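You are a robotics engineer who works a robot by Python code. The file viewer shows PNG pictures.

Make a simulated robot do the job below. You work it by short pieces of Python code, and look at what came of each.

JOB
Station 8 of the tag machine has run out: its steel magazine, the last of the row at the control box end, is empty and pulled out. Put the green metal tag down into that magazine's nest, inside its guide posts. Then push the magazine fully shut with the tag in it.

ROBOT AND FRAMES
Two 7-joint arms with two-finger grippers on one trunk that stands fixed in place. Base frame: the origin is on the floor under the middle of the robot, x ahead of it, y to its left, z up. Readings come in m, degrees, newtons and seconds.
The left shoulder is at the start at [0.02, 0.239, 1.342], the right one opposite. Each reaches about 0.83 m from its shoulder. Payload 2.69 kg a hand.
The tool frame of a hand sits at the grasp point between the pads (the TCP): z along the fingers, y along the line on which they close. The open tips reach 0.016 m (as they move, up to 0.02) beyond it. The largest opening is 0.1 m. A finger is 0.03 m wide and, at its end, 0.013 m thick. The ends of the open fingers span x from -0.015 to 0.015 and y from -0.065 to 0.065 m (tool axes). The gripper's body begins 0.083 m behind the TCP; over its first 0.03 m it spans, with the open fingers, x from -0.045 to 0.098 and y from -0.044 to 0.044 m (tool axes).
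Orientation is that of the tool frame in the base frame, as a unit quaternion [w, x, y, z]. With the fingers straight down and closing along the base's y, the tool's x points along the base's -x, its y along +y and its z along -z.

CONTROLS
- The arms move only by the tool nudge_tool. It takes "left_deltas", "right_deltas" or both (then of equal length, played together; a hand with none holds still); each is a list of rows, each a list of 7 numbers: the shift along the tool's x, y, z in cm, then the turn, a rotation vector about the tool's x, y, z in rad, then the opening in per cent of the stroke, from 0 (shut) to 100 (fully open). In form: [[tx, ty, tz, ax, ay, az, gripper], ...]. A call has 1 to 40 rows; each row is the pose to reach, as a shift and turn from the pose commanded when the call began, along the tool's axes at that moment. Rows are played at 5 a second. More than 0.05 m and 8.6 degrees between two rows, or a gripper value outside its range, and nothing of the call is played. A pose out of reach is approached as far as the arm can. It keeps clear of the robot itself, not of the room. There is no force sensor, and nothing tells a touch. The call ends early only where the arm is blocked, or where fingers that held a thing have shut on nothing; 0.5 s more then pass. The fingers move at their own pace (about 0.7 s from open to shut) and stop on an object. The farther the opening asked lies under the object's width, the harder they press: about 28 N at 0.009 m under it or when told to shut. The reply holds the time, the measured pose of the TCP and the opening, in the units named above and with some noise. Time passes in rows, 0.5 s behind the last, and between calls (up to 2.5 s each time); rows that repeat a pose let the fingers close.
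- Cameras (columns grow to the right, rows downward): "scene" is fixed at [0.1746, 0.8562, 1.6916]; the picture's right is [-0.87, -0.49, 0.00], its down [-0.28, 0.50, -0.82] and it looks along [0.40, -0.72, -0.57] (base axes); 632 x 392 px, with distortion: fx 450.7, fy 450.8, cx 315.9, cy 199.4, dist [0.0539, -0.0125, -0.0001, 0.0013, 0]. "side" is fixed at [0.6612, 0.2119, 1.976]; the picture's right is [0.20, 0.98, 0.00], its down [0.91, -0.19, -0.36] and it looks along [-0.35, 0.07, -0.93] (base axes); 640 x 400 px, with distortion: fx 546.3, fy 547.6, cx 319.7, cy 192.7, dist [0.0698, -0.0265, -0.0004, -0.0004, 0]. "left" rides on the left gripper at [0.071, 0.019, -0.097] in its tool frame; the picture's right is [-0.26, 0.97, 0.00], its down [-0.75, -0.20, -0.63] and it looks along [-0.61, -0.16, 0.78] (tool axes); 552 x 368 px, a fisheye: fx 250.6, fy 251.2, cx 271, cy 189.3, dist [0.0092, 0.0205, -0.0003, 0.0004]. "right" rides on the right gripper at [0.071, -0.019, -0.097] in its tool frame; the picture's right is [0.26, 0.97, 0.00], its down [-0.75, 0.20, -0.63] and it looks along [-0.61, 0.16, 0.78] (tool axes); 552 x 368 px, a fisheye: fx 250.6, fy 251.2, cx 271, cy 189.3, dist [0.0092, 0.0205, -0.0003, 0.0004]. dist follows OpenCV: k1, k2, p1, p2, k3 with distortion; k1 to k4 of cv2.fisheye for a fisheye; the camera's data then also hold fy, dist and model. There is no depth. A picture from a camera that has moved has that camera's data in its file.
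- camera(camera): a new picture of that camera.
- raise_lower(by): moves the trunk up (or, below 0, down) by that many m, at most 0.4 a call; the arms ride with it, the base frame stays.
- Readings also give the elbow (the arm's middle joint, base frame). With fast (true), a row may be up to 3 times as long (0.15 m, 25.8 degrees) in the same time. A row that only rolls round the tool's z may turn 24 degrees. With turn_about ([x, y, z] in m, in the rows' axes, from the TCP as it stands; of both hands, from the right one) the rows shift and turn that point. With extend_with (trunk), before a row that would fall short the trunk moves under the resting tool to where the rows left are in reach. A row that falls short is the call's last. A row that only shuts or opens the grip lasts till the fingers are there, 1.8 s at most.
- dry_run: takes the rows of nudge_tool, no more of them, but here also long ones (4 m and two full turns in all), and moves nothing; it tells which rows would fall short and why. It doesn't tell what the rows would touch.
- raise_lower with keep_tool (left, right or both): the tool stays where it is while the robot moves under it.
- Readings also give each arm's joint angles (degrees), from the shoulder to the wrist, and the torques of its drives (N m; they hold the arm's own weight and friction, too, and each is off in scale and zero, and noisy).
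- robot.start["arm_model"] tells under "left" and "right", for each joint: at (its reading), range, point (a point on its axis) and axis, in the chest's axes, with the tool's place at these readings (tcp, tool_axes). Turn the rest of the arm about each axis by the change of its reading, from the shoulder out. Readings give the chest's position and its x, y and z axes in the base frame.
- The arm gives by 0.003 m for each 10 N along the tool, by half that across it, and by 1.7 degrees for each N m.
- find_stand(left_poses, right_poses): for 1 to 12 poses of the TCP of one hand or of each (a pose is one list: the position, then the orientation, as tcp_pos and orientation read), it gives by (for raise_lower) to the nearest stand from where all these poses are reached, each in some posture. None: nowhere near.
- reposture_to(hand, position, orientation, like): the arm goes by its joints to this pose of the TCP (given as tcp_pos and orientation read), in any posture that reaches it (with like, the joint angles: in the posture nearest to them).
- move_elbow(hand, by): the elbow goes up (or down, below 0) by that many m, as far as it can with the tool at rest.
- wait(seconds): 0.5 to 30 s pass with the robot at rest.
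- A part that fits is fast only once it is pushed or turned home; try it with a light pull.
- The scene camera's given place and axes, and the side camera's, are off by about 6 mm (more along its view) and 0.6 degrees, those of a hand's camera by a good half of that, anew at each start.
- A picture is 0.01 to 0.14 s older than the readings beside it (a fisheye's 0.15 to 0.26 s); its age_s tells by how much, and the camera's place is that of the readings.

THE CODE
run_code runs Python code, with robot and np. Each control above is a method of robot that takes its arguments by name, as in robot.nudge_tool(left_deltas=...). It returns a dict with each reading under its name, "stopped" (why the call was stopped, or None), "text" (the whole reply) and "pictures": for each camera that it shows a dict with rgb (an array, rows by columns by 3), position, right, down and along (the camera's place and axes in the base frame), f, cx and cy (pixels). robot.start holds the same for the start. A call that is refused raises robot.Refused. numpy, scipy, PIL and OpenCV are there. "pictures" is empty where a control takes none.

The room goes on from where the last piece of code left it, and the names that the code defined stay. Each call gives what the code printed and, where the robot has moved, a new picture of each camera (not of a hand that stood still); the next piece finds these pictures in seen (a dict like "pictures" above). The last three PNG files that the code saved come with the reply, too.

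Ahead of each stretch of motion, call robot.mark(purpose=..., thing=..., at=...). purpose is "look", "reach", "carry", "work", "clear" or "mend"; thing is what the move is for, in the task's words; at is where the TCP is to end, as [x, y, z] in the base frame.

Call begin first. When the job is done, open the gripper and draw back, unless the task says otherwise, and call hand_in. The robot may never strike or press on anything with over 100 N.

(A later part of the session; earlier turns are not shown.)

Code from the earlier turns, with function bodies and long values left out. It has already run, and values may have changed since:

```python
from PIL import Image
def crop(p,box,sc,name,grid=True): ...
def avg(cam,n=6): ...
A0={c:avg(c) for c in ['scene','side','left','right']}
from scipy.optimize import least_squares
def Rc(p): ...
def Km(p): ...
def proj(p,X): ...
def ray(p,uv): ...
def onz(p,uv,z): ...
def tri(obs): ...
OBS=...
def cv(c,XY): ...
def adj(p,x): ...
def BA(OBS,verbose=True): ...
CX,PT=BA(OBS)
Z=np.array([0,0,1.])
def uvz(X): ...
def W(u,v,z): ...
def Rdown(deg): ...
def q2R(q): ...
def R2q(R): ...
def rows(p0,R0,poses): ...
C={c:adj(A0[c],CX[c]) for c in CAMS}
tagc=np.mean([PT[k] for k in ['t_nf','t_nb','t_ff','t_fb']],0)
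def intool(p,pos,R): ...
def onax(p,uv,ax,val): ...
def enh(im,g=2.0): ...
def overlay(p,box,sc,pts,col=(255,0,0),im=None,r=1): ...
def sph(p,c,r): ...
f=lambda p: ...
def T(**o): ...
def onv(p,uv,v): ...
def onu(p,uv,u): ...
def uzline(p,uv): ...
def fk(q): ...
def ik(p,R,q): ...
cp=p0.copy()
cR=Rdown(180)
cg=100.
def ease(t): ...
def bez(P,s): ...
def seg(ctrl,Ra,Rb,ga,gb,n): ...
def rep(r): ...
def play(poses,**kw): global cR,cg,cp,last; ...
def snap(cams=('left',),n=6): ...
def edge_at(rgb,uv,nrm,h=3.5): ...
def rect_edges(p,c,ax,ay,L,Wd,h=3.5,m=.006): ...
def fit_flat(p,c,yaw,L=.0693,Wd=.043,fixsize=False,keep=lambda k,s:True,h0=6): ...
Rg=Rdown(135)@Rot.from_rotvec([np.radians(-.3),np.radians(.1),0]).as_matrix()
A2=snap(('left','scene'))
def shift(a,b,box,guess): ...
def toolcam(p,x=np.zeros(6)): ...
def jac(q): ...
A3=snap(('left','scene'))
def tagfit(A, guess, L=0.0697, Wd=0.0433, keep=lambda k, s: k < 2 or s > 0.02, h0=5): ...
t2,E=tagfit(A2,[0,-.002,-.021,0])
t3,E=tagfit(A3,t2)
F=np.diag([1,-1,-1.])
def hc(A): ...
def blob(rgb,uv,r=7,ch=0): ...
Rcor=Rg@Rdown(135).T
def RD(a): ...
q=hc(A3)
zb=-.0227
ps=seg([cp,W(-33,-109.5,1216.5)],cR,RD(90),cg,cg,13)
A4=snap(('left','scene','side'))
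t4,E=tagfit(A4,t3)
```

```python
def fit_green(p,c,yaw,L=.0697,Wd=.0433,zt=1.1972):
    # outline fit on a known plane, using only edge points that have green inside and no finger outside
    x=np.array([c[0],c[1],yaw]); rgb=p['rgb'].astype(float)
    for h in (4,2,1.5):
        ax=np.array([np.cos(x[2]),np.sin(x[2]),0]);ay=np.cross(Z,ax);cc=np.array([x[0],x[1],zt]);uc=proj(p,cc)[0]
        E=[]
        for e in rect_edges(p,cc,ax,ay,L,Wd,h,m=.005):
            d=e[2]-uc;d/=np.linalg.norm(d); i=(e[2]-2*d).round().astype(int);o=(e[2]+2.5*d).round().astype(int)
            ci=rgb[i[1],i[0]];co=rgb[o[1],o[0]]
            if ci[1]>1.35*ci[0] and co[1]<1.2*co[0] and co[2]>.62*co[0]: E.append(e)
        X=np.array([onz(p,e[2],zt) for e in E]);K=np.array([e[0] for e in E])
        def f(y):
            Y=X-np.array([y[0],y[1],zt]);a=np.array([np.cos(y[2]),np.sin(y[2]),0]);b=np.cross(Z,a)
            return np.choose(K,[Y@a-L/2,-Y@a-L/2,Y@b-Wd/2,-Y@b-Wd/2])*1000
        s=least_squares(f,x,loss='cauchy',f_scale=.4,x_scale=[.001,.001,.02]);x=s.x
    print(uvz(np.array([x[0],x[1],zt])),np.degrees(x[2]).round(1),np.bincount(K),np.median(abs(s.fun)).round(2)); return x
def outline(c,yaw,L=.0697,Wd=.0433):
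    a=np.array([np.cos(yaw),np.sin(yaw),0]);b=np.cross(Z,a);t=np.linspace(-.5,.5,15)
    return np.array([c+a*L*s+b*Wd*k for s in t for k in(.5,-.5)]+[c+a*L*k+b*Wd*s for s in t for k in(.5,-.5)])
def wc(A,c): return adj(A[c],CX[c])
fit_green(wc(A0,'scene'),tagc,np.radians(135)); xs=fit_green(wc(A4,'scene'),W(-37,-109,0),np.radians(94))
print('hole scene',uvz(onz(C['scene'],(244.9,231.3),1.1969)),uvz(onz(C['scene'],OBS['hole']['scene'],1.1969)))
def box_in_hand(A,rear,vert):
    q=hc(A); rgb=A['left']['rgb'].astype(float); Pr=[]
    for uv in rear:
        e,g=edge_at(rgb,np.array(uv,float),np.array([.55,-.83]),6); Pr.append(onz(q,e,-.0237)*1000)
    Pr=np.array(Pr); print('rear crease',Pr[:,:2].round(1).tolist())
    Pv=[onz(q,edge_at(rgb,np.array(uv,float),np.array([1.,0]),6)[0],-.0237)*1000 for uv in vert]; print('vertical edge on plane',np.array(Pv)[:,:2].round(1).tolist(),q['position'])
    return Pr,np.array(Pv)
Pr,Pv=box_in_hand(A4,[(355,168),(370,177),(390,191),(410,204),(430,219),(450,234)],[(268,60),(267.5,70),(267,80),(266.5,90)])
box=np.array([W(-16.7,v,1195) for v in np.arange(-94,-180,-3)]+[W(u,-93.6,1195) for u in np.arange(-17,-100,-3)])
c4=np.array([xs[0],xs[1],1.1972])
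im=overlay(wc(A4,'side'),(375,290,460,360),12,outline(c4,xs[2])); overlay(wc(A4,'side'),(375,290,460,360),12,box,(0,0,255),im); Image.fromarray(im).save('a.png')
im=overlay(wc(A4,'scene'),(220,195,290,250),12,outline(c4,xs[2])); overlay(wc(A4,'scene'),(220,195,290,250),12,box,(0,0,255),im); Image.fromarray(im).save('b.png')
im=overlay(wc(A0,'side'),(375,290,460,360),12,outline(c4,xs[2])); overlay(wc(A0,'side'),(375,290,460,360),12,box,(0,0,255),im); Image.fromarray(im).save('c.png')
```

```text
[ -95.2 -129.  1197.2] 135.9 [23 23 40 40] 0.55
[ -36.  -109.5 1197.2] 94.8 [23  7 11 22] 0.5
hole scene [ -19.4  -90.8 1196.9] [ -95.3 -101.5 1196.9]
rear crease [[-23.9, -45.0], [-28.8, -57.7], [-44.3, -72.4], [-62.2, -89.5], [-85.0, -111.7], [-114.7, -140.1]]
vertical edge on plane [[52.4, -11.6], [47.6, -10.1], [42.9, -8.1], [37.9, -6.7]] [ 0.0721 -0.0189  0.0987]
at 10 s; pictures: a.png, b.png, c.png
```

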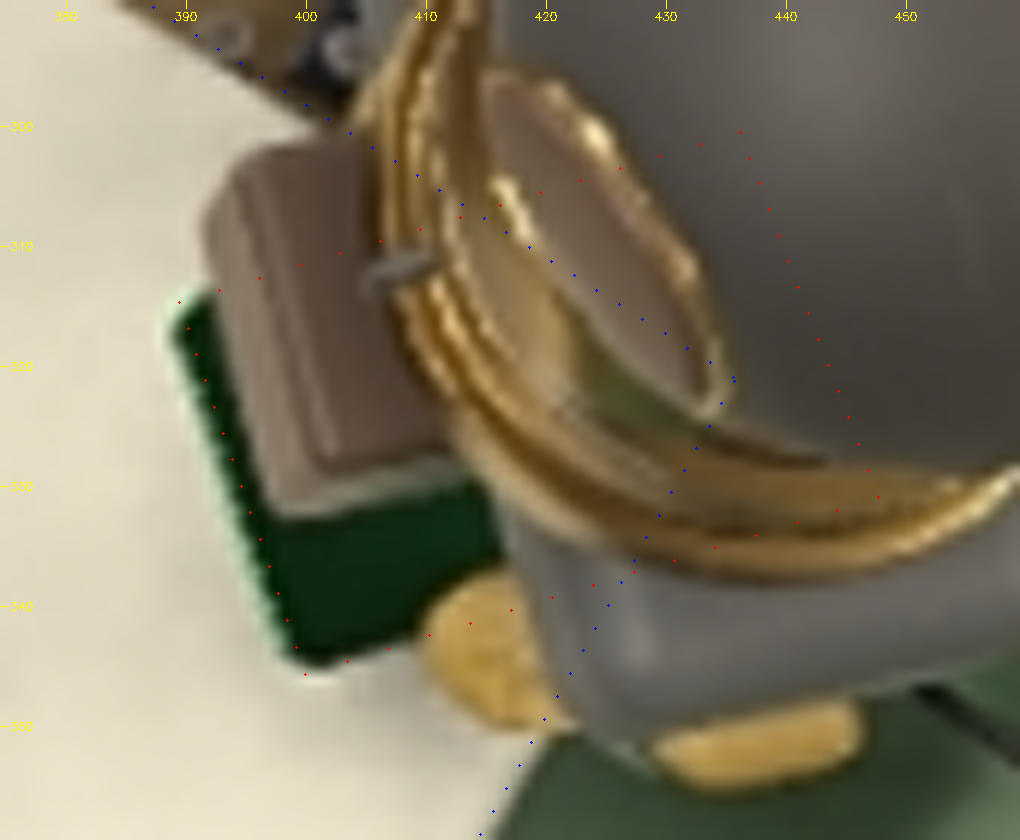

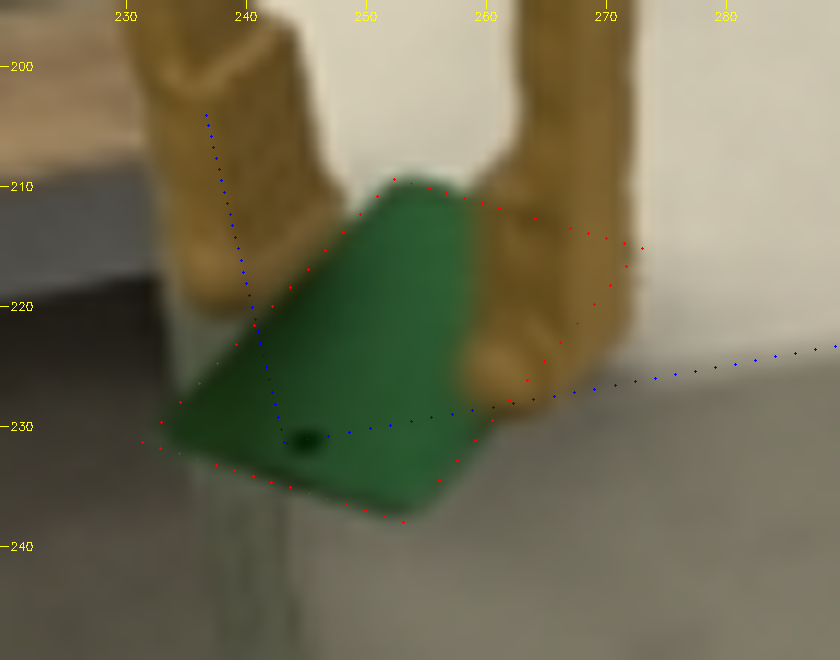

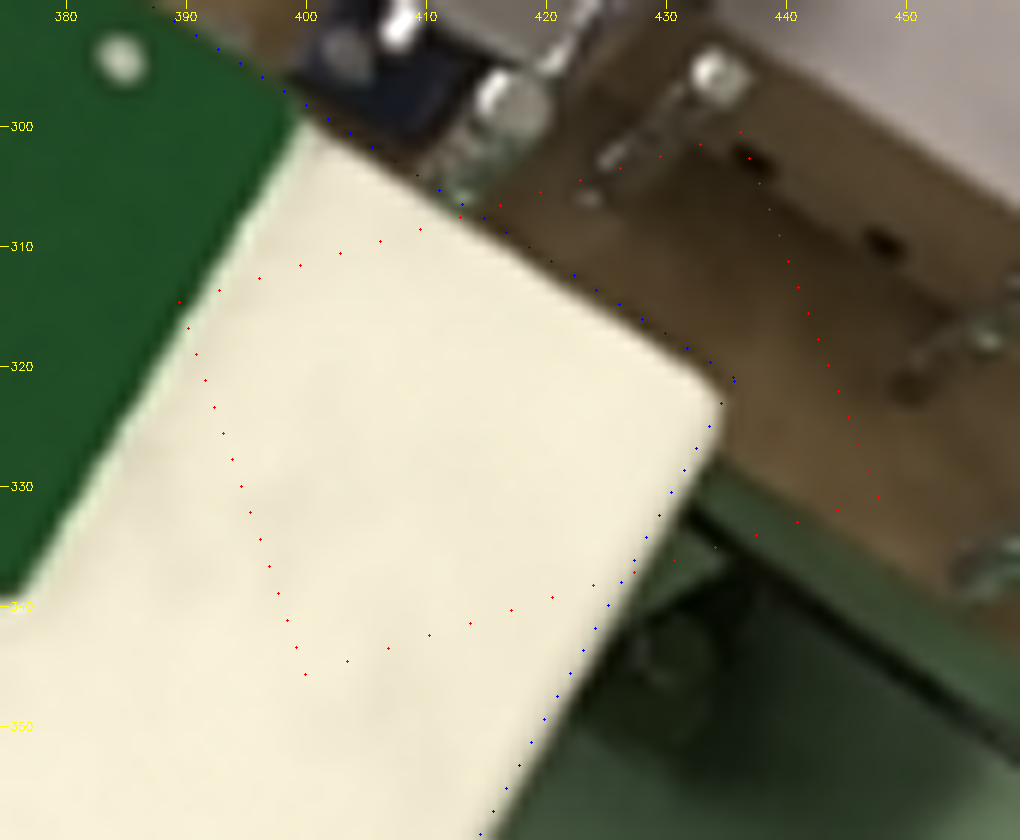

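```python
r=play(seg([cp,W(-21.6,-102.2,1217.0)],cR,RD(87),cg,cg,5))
A5=snap(('left','scene','side'))
t5,E=tagfit(A5,t4)
xs=fit_green(wc(A5,'scene'),W(-25,-102.5,0),np.radians(91))
def dblob(p,uv,r=3,ch=1):
    for i in range(2): uv=blob(p['rgb'],uv,r,ch)
    return uv
c5=np.array([xs[0],xs[1],1.1972])
h=dblob(A5['scene'],proj(C['scene'],c5+np.array([0,.026,0]))[0]); print('hole',h,uvz(onz(C['scene'],h,1.1969)))
q=hc(A5)
gs=proj(q,[[x/1000,(x-12)/1000,-.0237] for x in (-40,-50,-60,-75,-90,-110)])
gv=proj(q,[[.012,0,z] for z in (-.2,-.16,-.13,-.11)]); print(gs,gv)
Pr,Pv=box_in_hand(A5,gs,gv)
im=overlay(wc(A5,'side'),(385,295,470,360),12,outline(c5,xs[2])); overlay(wc(A5,'side'),(385,295,470,360),12,box,(0,0,255),im); Image.fromarray(im).save('a.png')
im=overlay(wc(A5,'scene'),(215,200,285,255),12,outline(c5,xs[2])); overlay(wc(A5,'scene'),(215,200,285,255),12,box,(0,0,255),im); Image.fromarray(im).save('b.png')
crop(A5['left'],(150,30,450,270),4,'c.png')
```

```text
t 11.6 stopped None cmd [ -21.6 -102.2 1217. ] meas [ -26.7 -104.9 1221.9] rot err deg [ 0.13 -0.29 -0.08] w 0.0343
  q [128.3, 6.7, -17.1, 60.5, 10.3, -67.5, -112.6] tau [11.44, -0.25, -4.23, -4.6, -0.58, 0.35, -0.03] chest [0.0229, -0.0008, 1.3423]
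cam pos sd mm [0. 0. 0.]
tag in hand [  1.1097   1.6031 -20.1658] 3.4536209679257106 res 0.10439645696800823
[ -25.1 -103.7 1197.2] 91.6 [23  3 11 22] 0.26
code16:7: RuntimeWarning: divide by zero encountered in divide
  x,y=int(round(uv[0])),int(round(uv[1])); a=rgb[y-r:y+r+1,x-r:x+r+1,ch].astype(float); w=np.clip((a-np.median(a[[0,-1]]))/(a[r,r]-np.median(a[[0,-1]])),0,1); w=np.clip((w-.25)/.5,0,1)
code16:7: RuntimeWarning: invalid value encountered in divide
  x,y=int(round(uv[0])),int(round(uv[1])); a=rgb[y-r:y+r+1,x-r:x+r+1,ch].astype(float); w=np.clip((a-np.median(a[[0,-1]]))/(a[r,r]-np.median(a[[0,-1]])),0,1); w=np.clip((w-.25)/.5,0,1)
Traceback (most recent call last):
  File "code19", line 10, in <module>
    h=dblob(A5['scene'],proj(C['scene'],c5+np.array([0,.026,0]))[0]); print('hole',h,uvz(onz(C['scene'],h,1.1969)))
  File "code19", line 7, in dblob
    for i in range(2): uv=blob(p['rgb'],uv,r,ch)
                          ~~~~^^^^^^^^^^^^^^^^^^
  File "code16", line 7, in blob
    x,y=int(round(uv[0])),int(round(uv[1])); a=rgb[y-r:y+r+1,x-r:x+r+1,ch].astype(float); w=np.clip((a-np.median(a[[0,-1]]))/(a[r,r]-np.median(a[[0,-1]])),0,1); w=np.clip((w-.25)/.5,0,1)
            ~~~~~^^^^^^^
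ValueError: cannot convert float NaN to integer
at 12 s; pictures: scene, left, side
```

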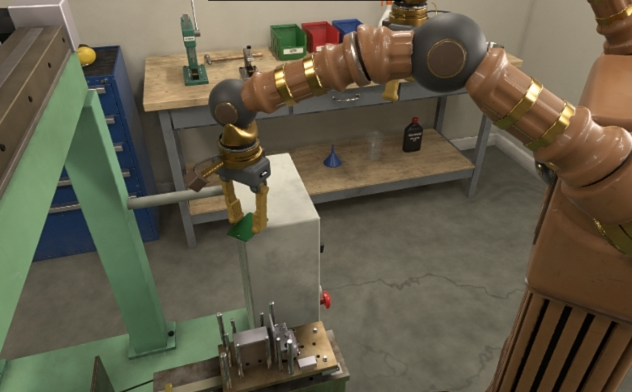

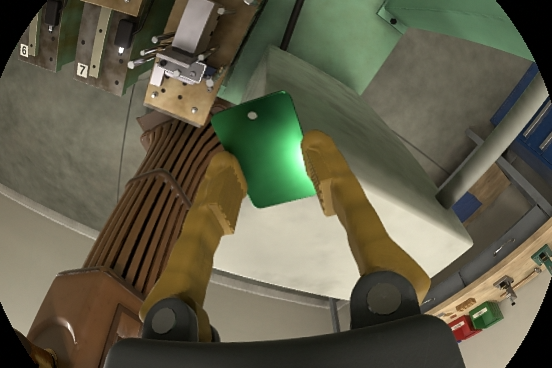

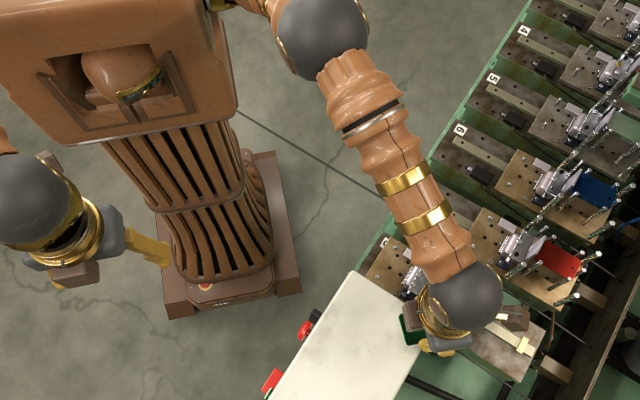

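```python
q=hc(A5)
gs=proj(q,[[x/1000,(1.11*x-12)/1000,-.0237] for x in (-40,-50,-60,-75,-90,-110)])
gv=proj(q,[[.012,0,z] for z in (-.34,-.3,-.26,-.22)]); print(gs,gv)
Pr,Pv=box_in_hand(A5,gs,gv)
im=overlay(wc(A5,'side'),(385,295,470,360),12,outline(c5,xs[2])); overlay(wc(A5,'side'),(385,295,470,360),12,box,(0,0,255),im); Image.fromarray(im).save('a.png')
im=overlay(wc(A5,'scene'),(215,200,285,255),12,outline(c5,xs[2])); overlay(wc(A5,'scene'),(215,200,285,255),12,box,(0,0,255),im); Image.fromarray(im).save('b.png')
crop(A5['left'],(150,30,450,270),4,'c.png')
```

```text
[[369.8912 188.2663]
 [384.8658 195.9547]
 [398.2926 202.9695]
 [415.8767 212.3305]
 [430.8519 220.4592]
 [447.5416 229.6885]] [[269.433   53.1033]
 [269.2832  56.6966]
 [269.1023  61.0637]
 [268.8796  66.4818]]
rear crease [[-41.7, -55.3], [-48.3, -68.5], [-58.0, -79.6], [-77.1, -94.3], [-92.3, -111.0], [-108.4, -134.6]]
vertical edge on plane [[55.5, -13.2], [53.8, -12.4], [51.8, -11.7], [49.5, -10.1]] [ 0.0721 -0.0189  0.0987]
at 12 s; pictures: a.png, b.png, c.png
```

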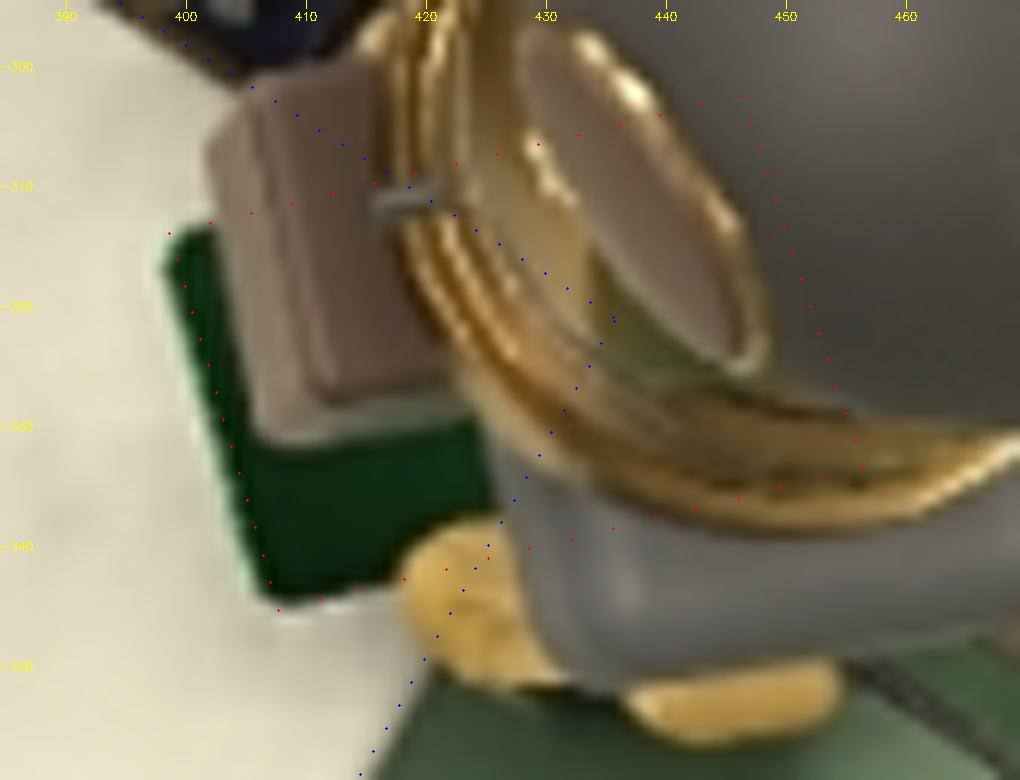

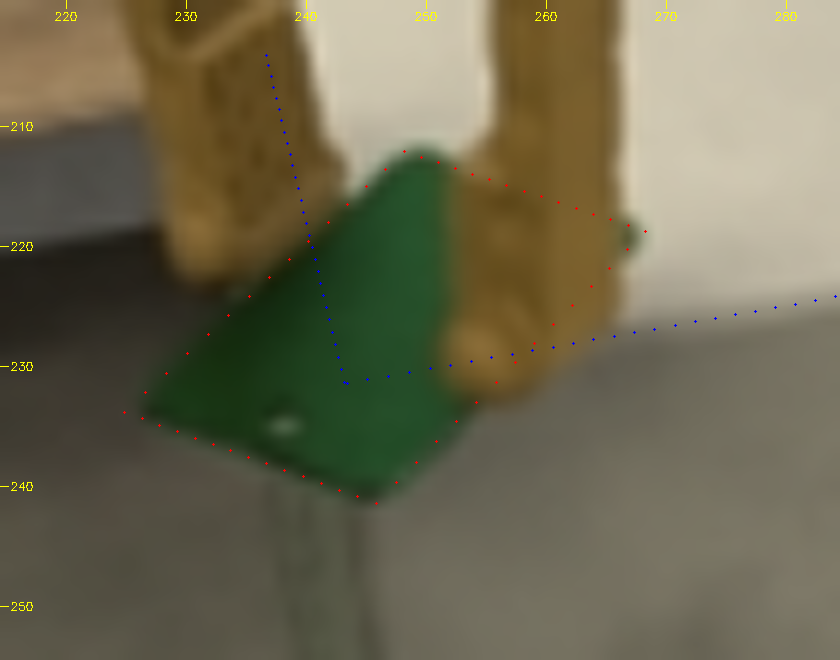

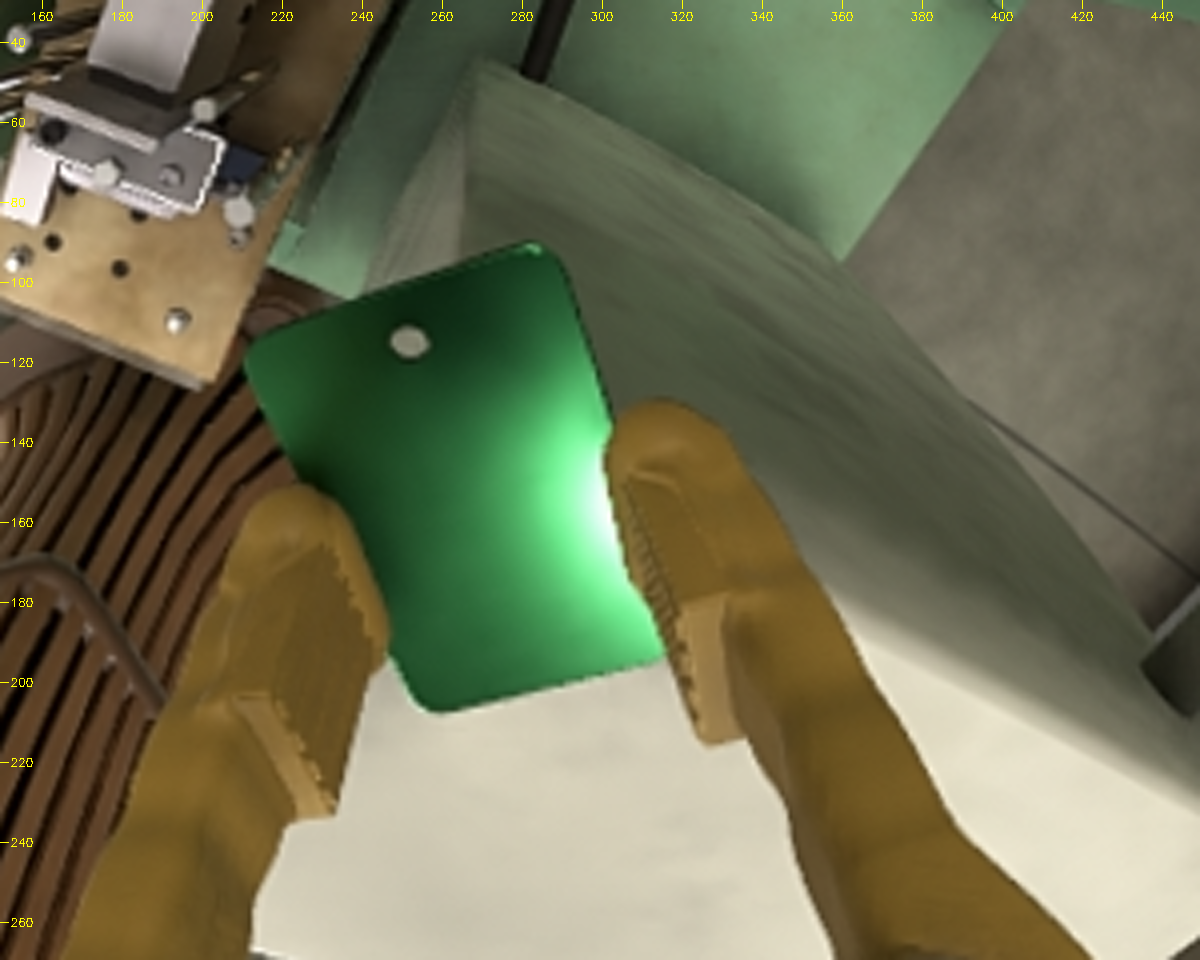

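```python
robot.mark(purpose='reach',thing='green metal tag',at=list(W(-20.5,-98,1209)))
a=cp+Z*.0075
ps=seg([cp,a],cR,cR,cg,cg,3)+seg([a,W(-20.5,-98.5,1225)],cR,RD(90),cg,56,4)
r=play(ps)
A6=snap(('left','scene','side'))
t6,E=tagfit(A6,[-.003,0,-.024,0],h0=8)
xs=fit_green(wc(A6,'scene'),W(-25,-102.5,0),np.radians(91)); c6=np.array([xs[0],xs[1],1.1972])
im=overlay(wc(A6,'side'),(385,295,470,360),12,outline(c6,xs[2])); overlay(wc(A6,'side'),(385,295,470,360),12,box,(0,0,255),im); Image.fromarray(im).save('a.png')
im=overlay(wc(A6,'scene'),(215,200,285,255),12,outline(c6,xs[2])); overlay(wc(A6,'scene'),(215,200,285,255),12,box,(0,0,255),im); Image.fromarray(im).save('b.png')
Image.fromarray(overlay(hc(A6),(150,30,450,270),4,outline(t6[:3],t6[3]))).save('c.png')
```

```text
t 13.3 stopped None cmd [ -20.5  -98.5 1225. ] meas [ -22.8 -100.2 1224.6] rot err deg [ 0.3  -0.12  0.16] w 0.0564
  q [128.9, 6.8, -17.8, 60.6, 10.4, -68.1, -110.4] tau [16.6, -2.49, -3.46, -6.72, 0.22, 0.17, 0.06] chest [0.0228, 0.0006, 1.3418]
cam pos sd mm [0. 0. 0.]
tag in hand [ -2.2103   0.4582 -24.9534] 1.1553397301704287 res 0.10878908516553584
[ -22.5 -102.6 1197.2] 89.6 [23  7 13 40] 0.35
at 13 s; pictures: scene, left, side, a.png, b.png, c.png
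```

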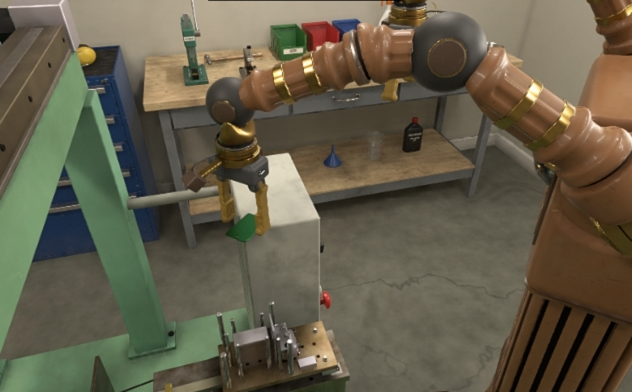

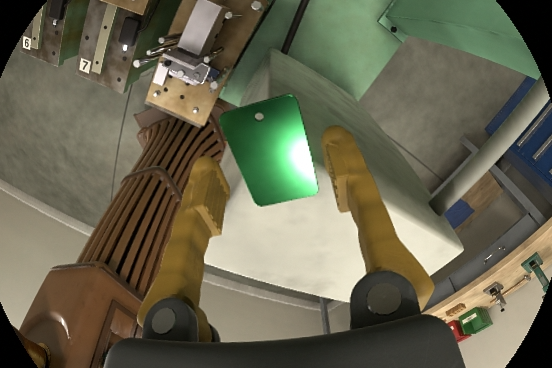

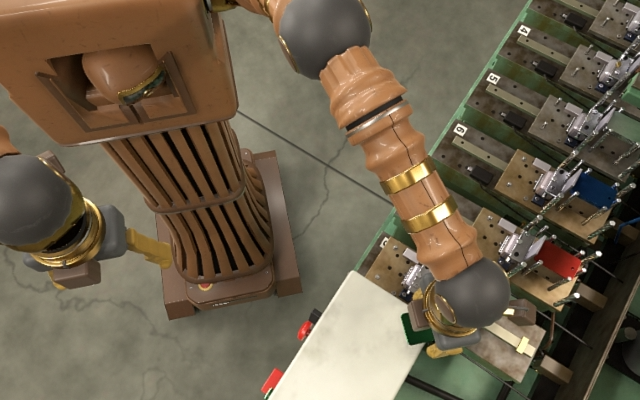

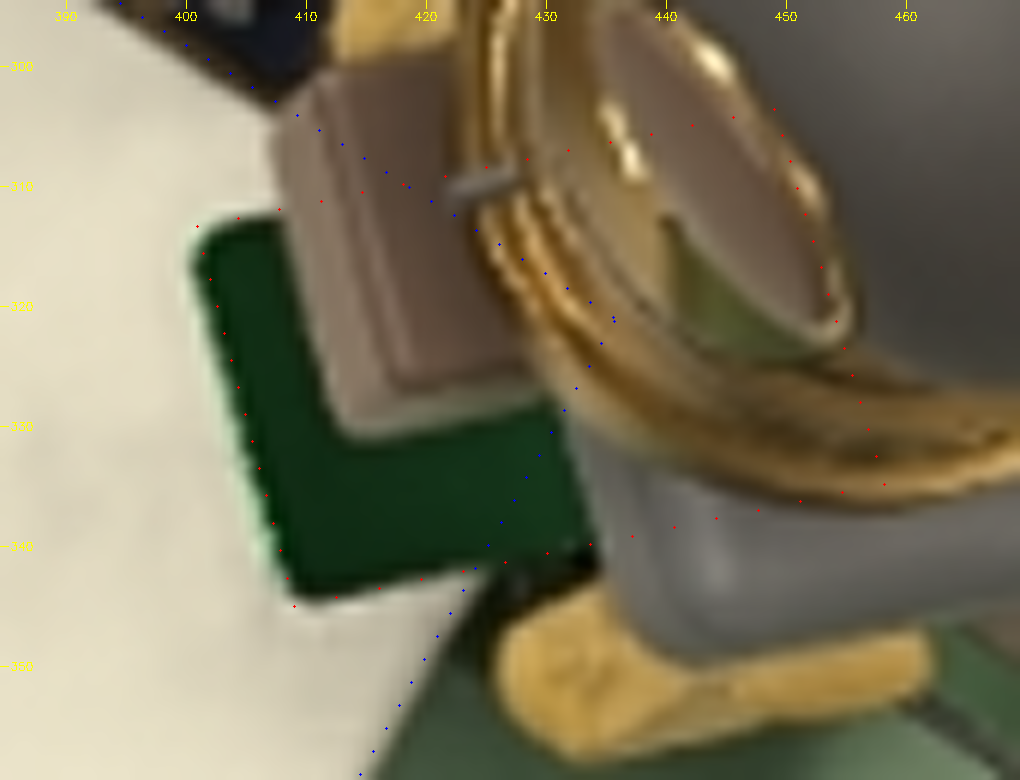

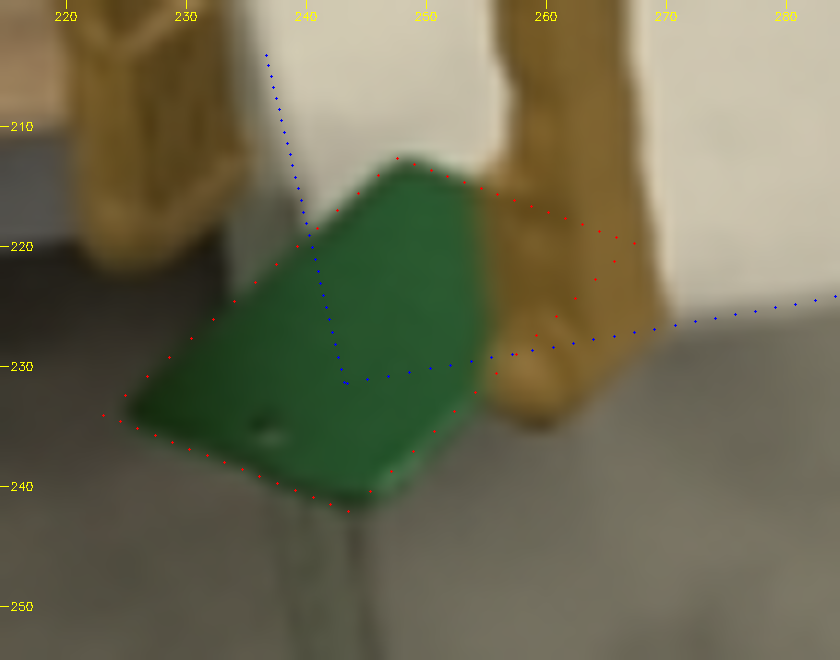

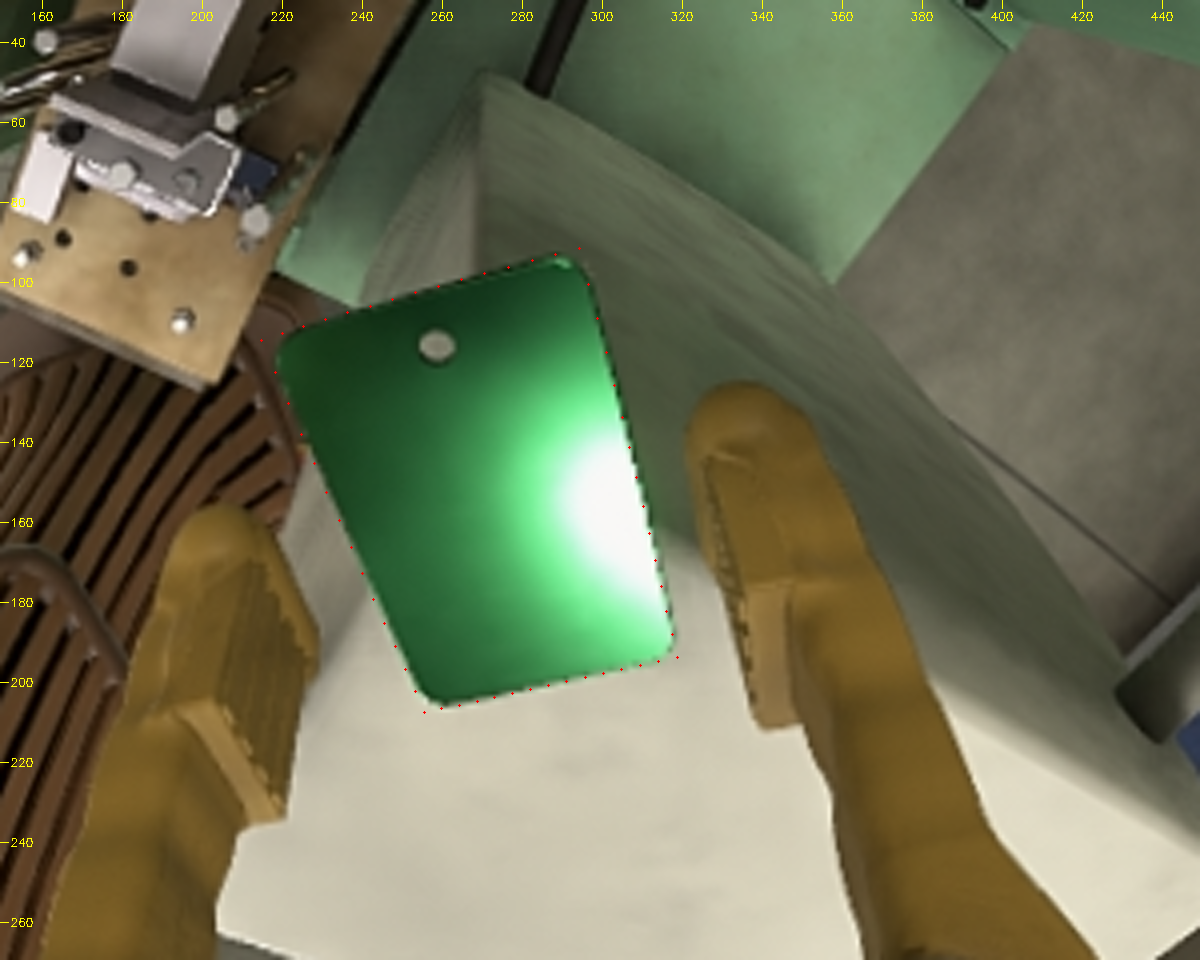

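```python
r=play(seg([cp,cp+np.array([0,.0025,-.0145])],cR,RD(90.7),cg,52,4))
A7=snap(('left','scene'))
t7,E=tagfit(A7,[-.0045,0,-.012,0],h0=7)
crop(A7['scene'],(215,200,285,255),12,'b.png')
Image.fromarray(overlay(hc(A7),(150,50,400,260),4,outline(t7[:3],t7[3]))).save('c.png')
```

```text
t 14.5 stopped None cmd [ -18.7  -96.7 1210.5] meas [ -21.2  -96.5 1211.4] rot err deg [ 0.39 -0.2   0.3 ] w 0.0533
  q [127.9, 7.3, -17.6, 61.3, 10.5, -66.4, -110.3] tau [15.86, -1.85, -2.99, -7.17, 0.11, 0.06, 0.01] chest [0.0225, 0.0006, 1.3419]
cam pos sd mm [0. 0. 0.]
tag in hand [ -4.7453  -0.4519 -12.1876] 0.10205870450329291 res 0.08185368333102697
at 15 s; pictures: scene, left, side, b.png, c.png
```

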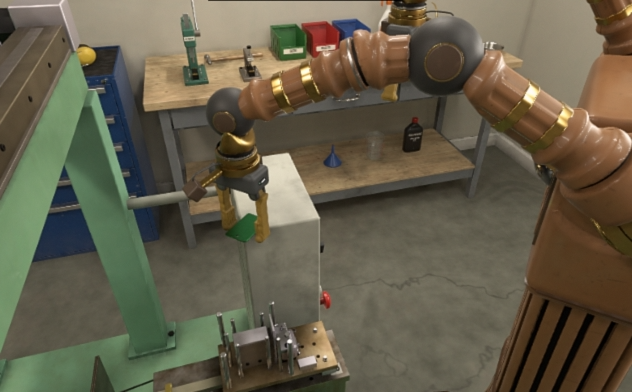

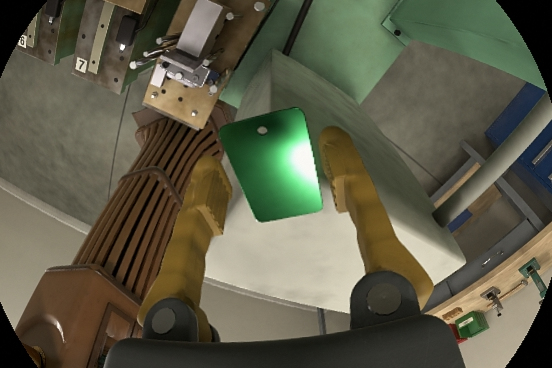

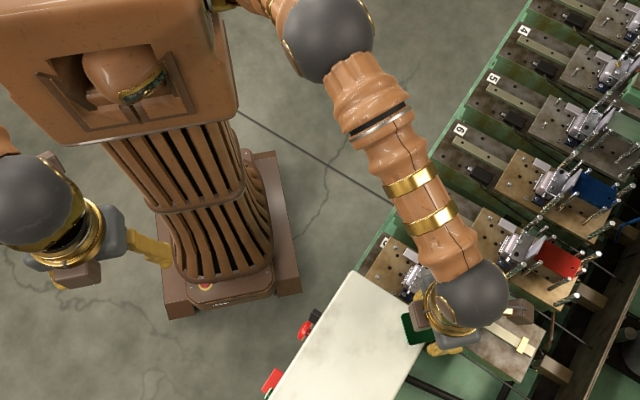

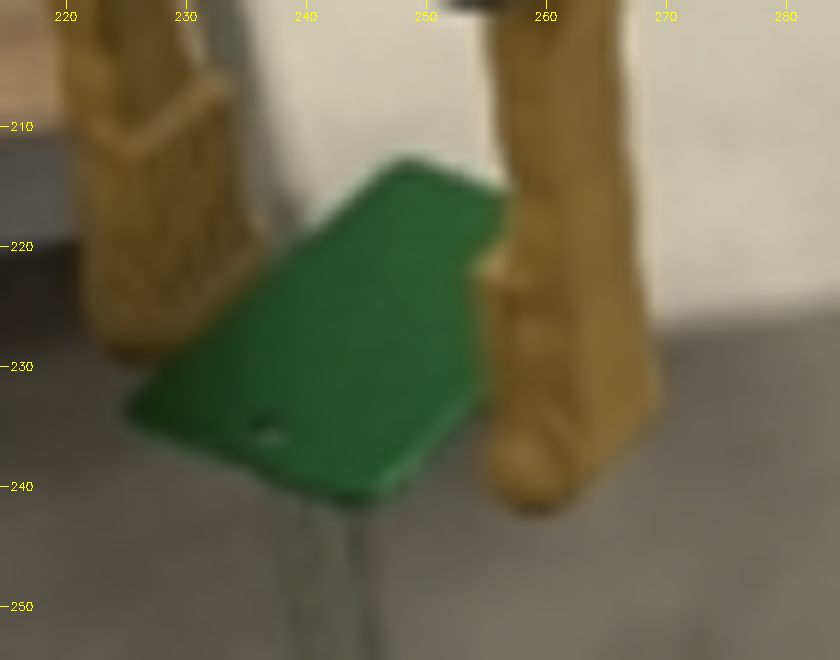

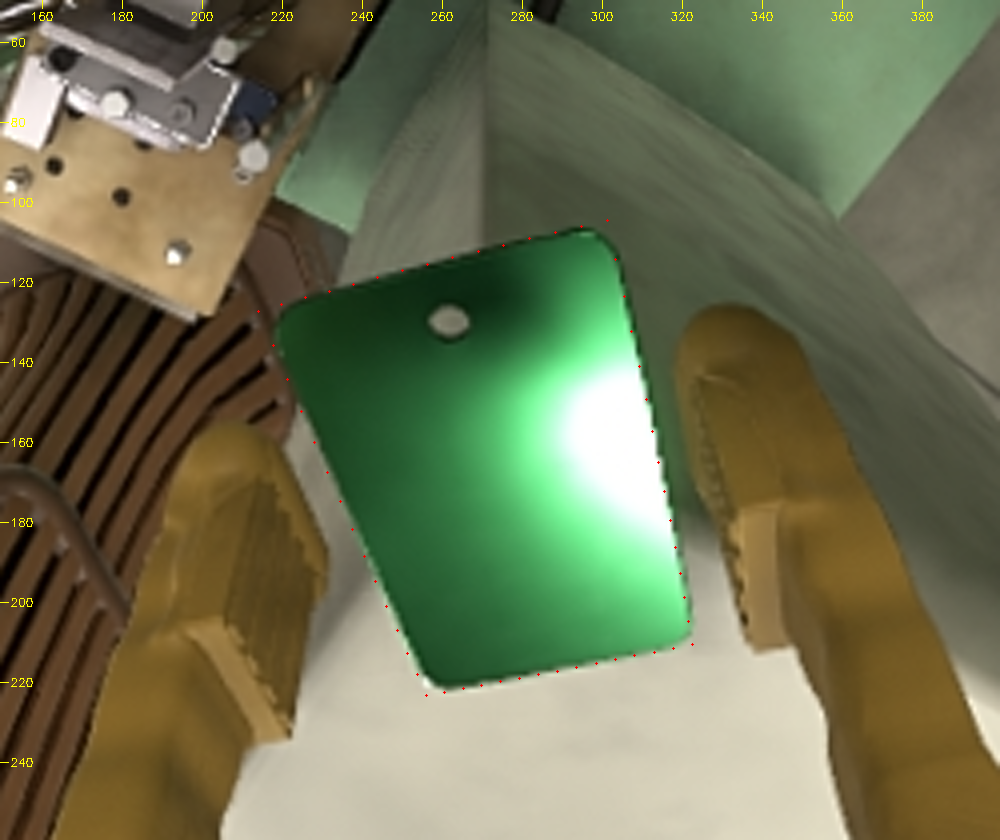

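```python
r=play([(cp,cR,g) for g in (46,41,34,34)])
A8=snap(('left','scene'))
t8,E=tagfit(A8,t7,h0=4)
crop(A8['scene'],(215,200,285,255),12,'b.png')
Image.fromarray(overlay(hc(A8),(150,50,400,260),4,outline(t8[:3],t8[3]))).save('c.png')
```

```text
t 16.1 stopped None cmd [ -18.7  -96.7 1210.5] meas [ -21.3  -96.7 1211.2] rot err deg [ 0.06 -0.2  -0.11] w 0.0436
  q [128.0, 7.4, -17.6, 61.6, 10.6, -66.0, -110.0] tau [15.06, -1.49, -3.55, -6.6, -0.06, 0.13, 0.01] chest [0.0224, 0.0002, 1.3419]
cam pos sd mm [0. 0. 0.]
tag in hand [ -5.1308   0.5851 -10.4454] -0.36911379849469433 res 0.13168253604883656
at 16 s; pictures: scene, left, side, b.png, c.png
```

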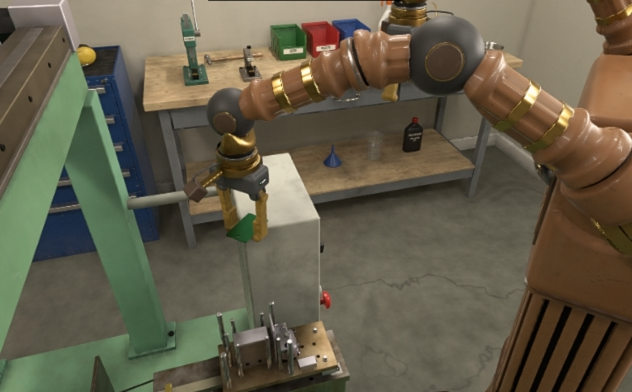

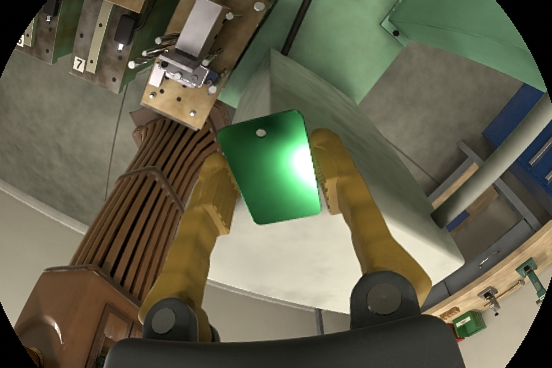

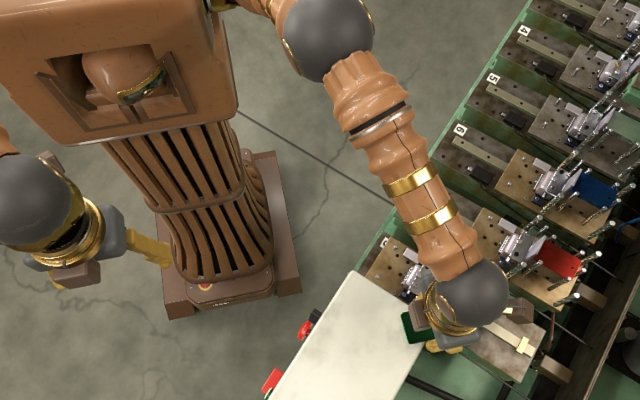

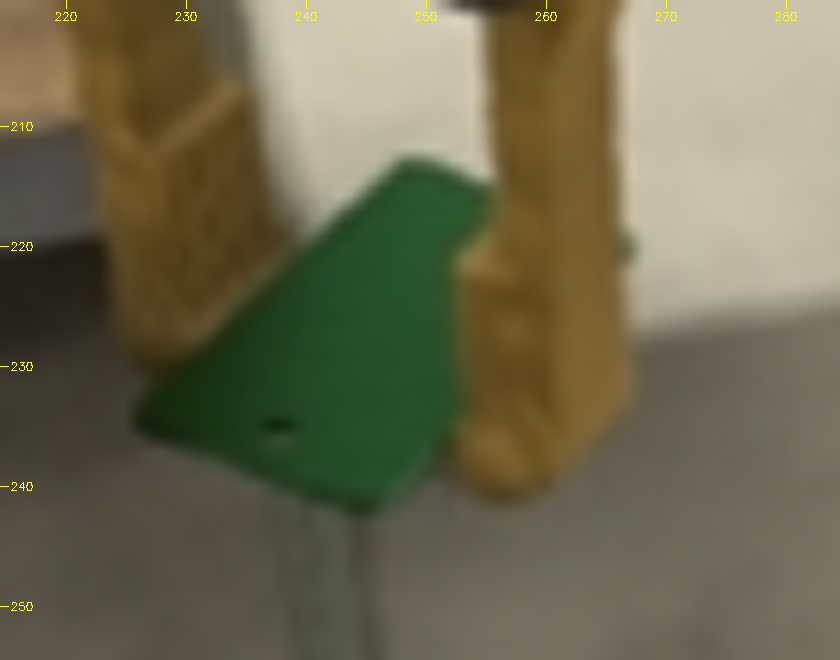

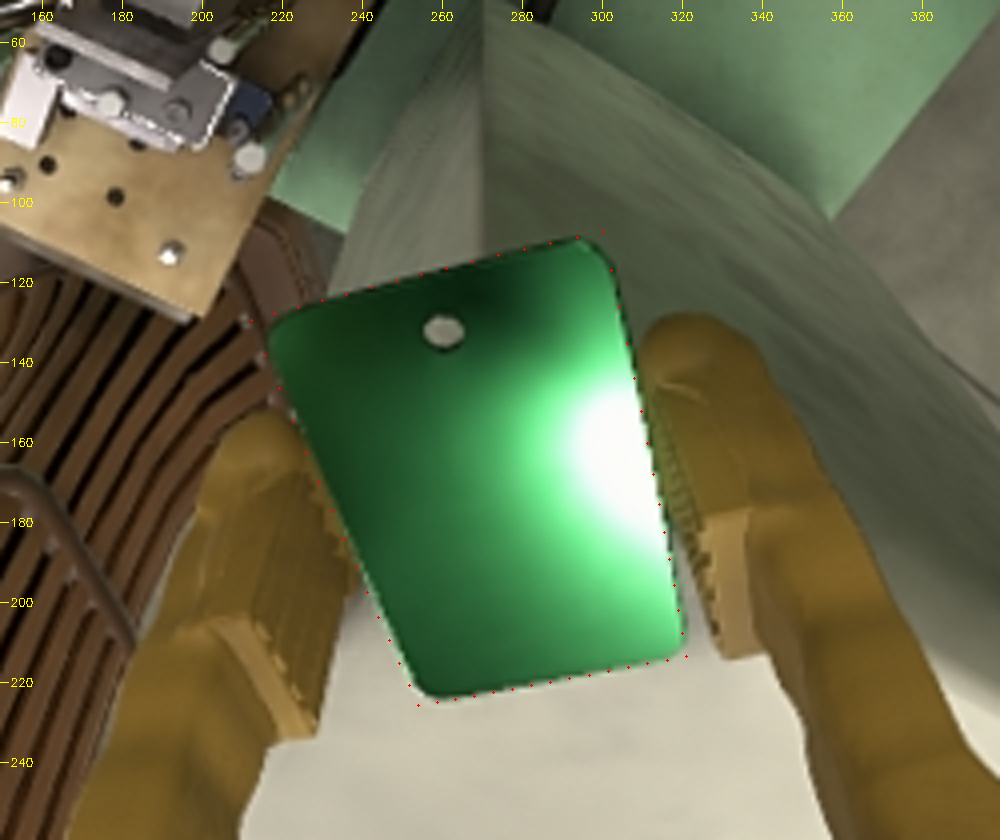

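```python
robot.mark(purpose='carry',thing='green metal tag',at=list(W(4,0,1051)))
r=play(seg([cp,cp+np.array([0,.001,.016])],cR,cR,cg,cg,4))
A9=snap(('left','scene'))
t9,E=tagfit(A9,t8,h0=4)
crop(A9['scene'],(215,195,285,250),12,'b.png')
Image.fromarray(overlay(hc(A9),(150,50,400,260),4,outline(t9[:3],t9[3]))).save('c.png')
crop(A9['left'],(115,0,285,140),7,'a.png')
```

```text
t 17.3 stopped None cmd [ -18.   -96.  1226.5] meas [ -21.   -96.5 1227.9] rot err deg [ 0.06 -0.2  -0.11] w 0.0436
  q [129.1, 7.4, -17.7, 60.5, 10.2, -68.0, -109.8] tau [16.68, -2.3, -3.14, -7.26, 0.08, 0.01, 0.05] chest [0.0226, 0.0005, 1.3419]
cam pos sd mm [0. 0. 0.]
tag in hand [ -5.1415   0.3536 -10.4596] -0.3501241678187279 res 0.14234234032974546
at 17 s; pictures: scene, left, side, b.png, c.png, a.png
```

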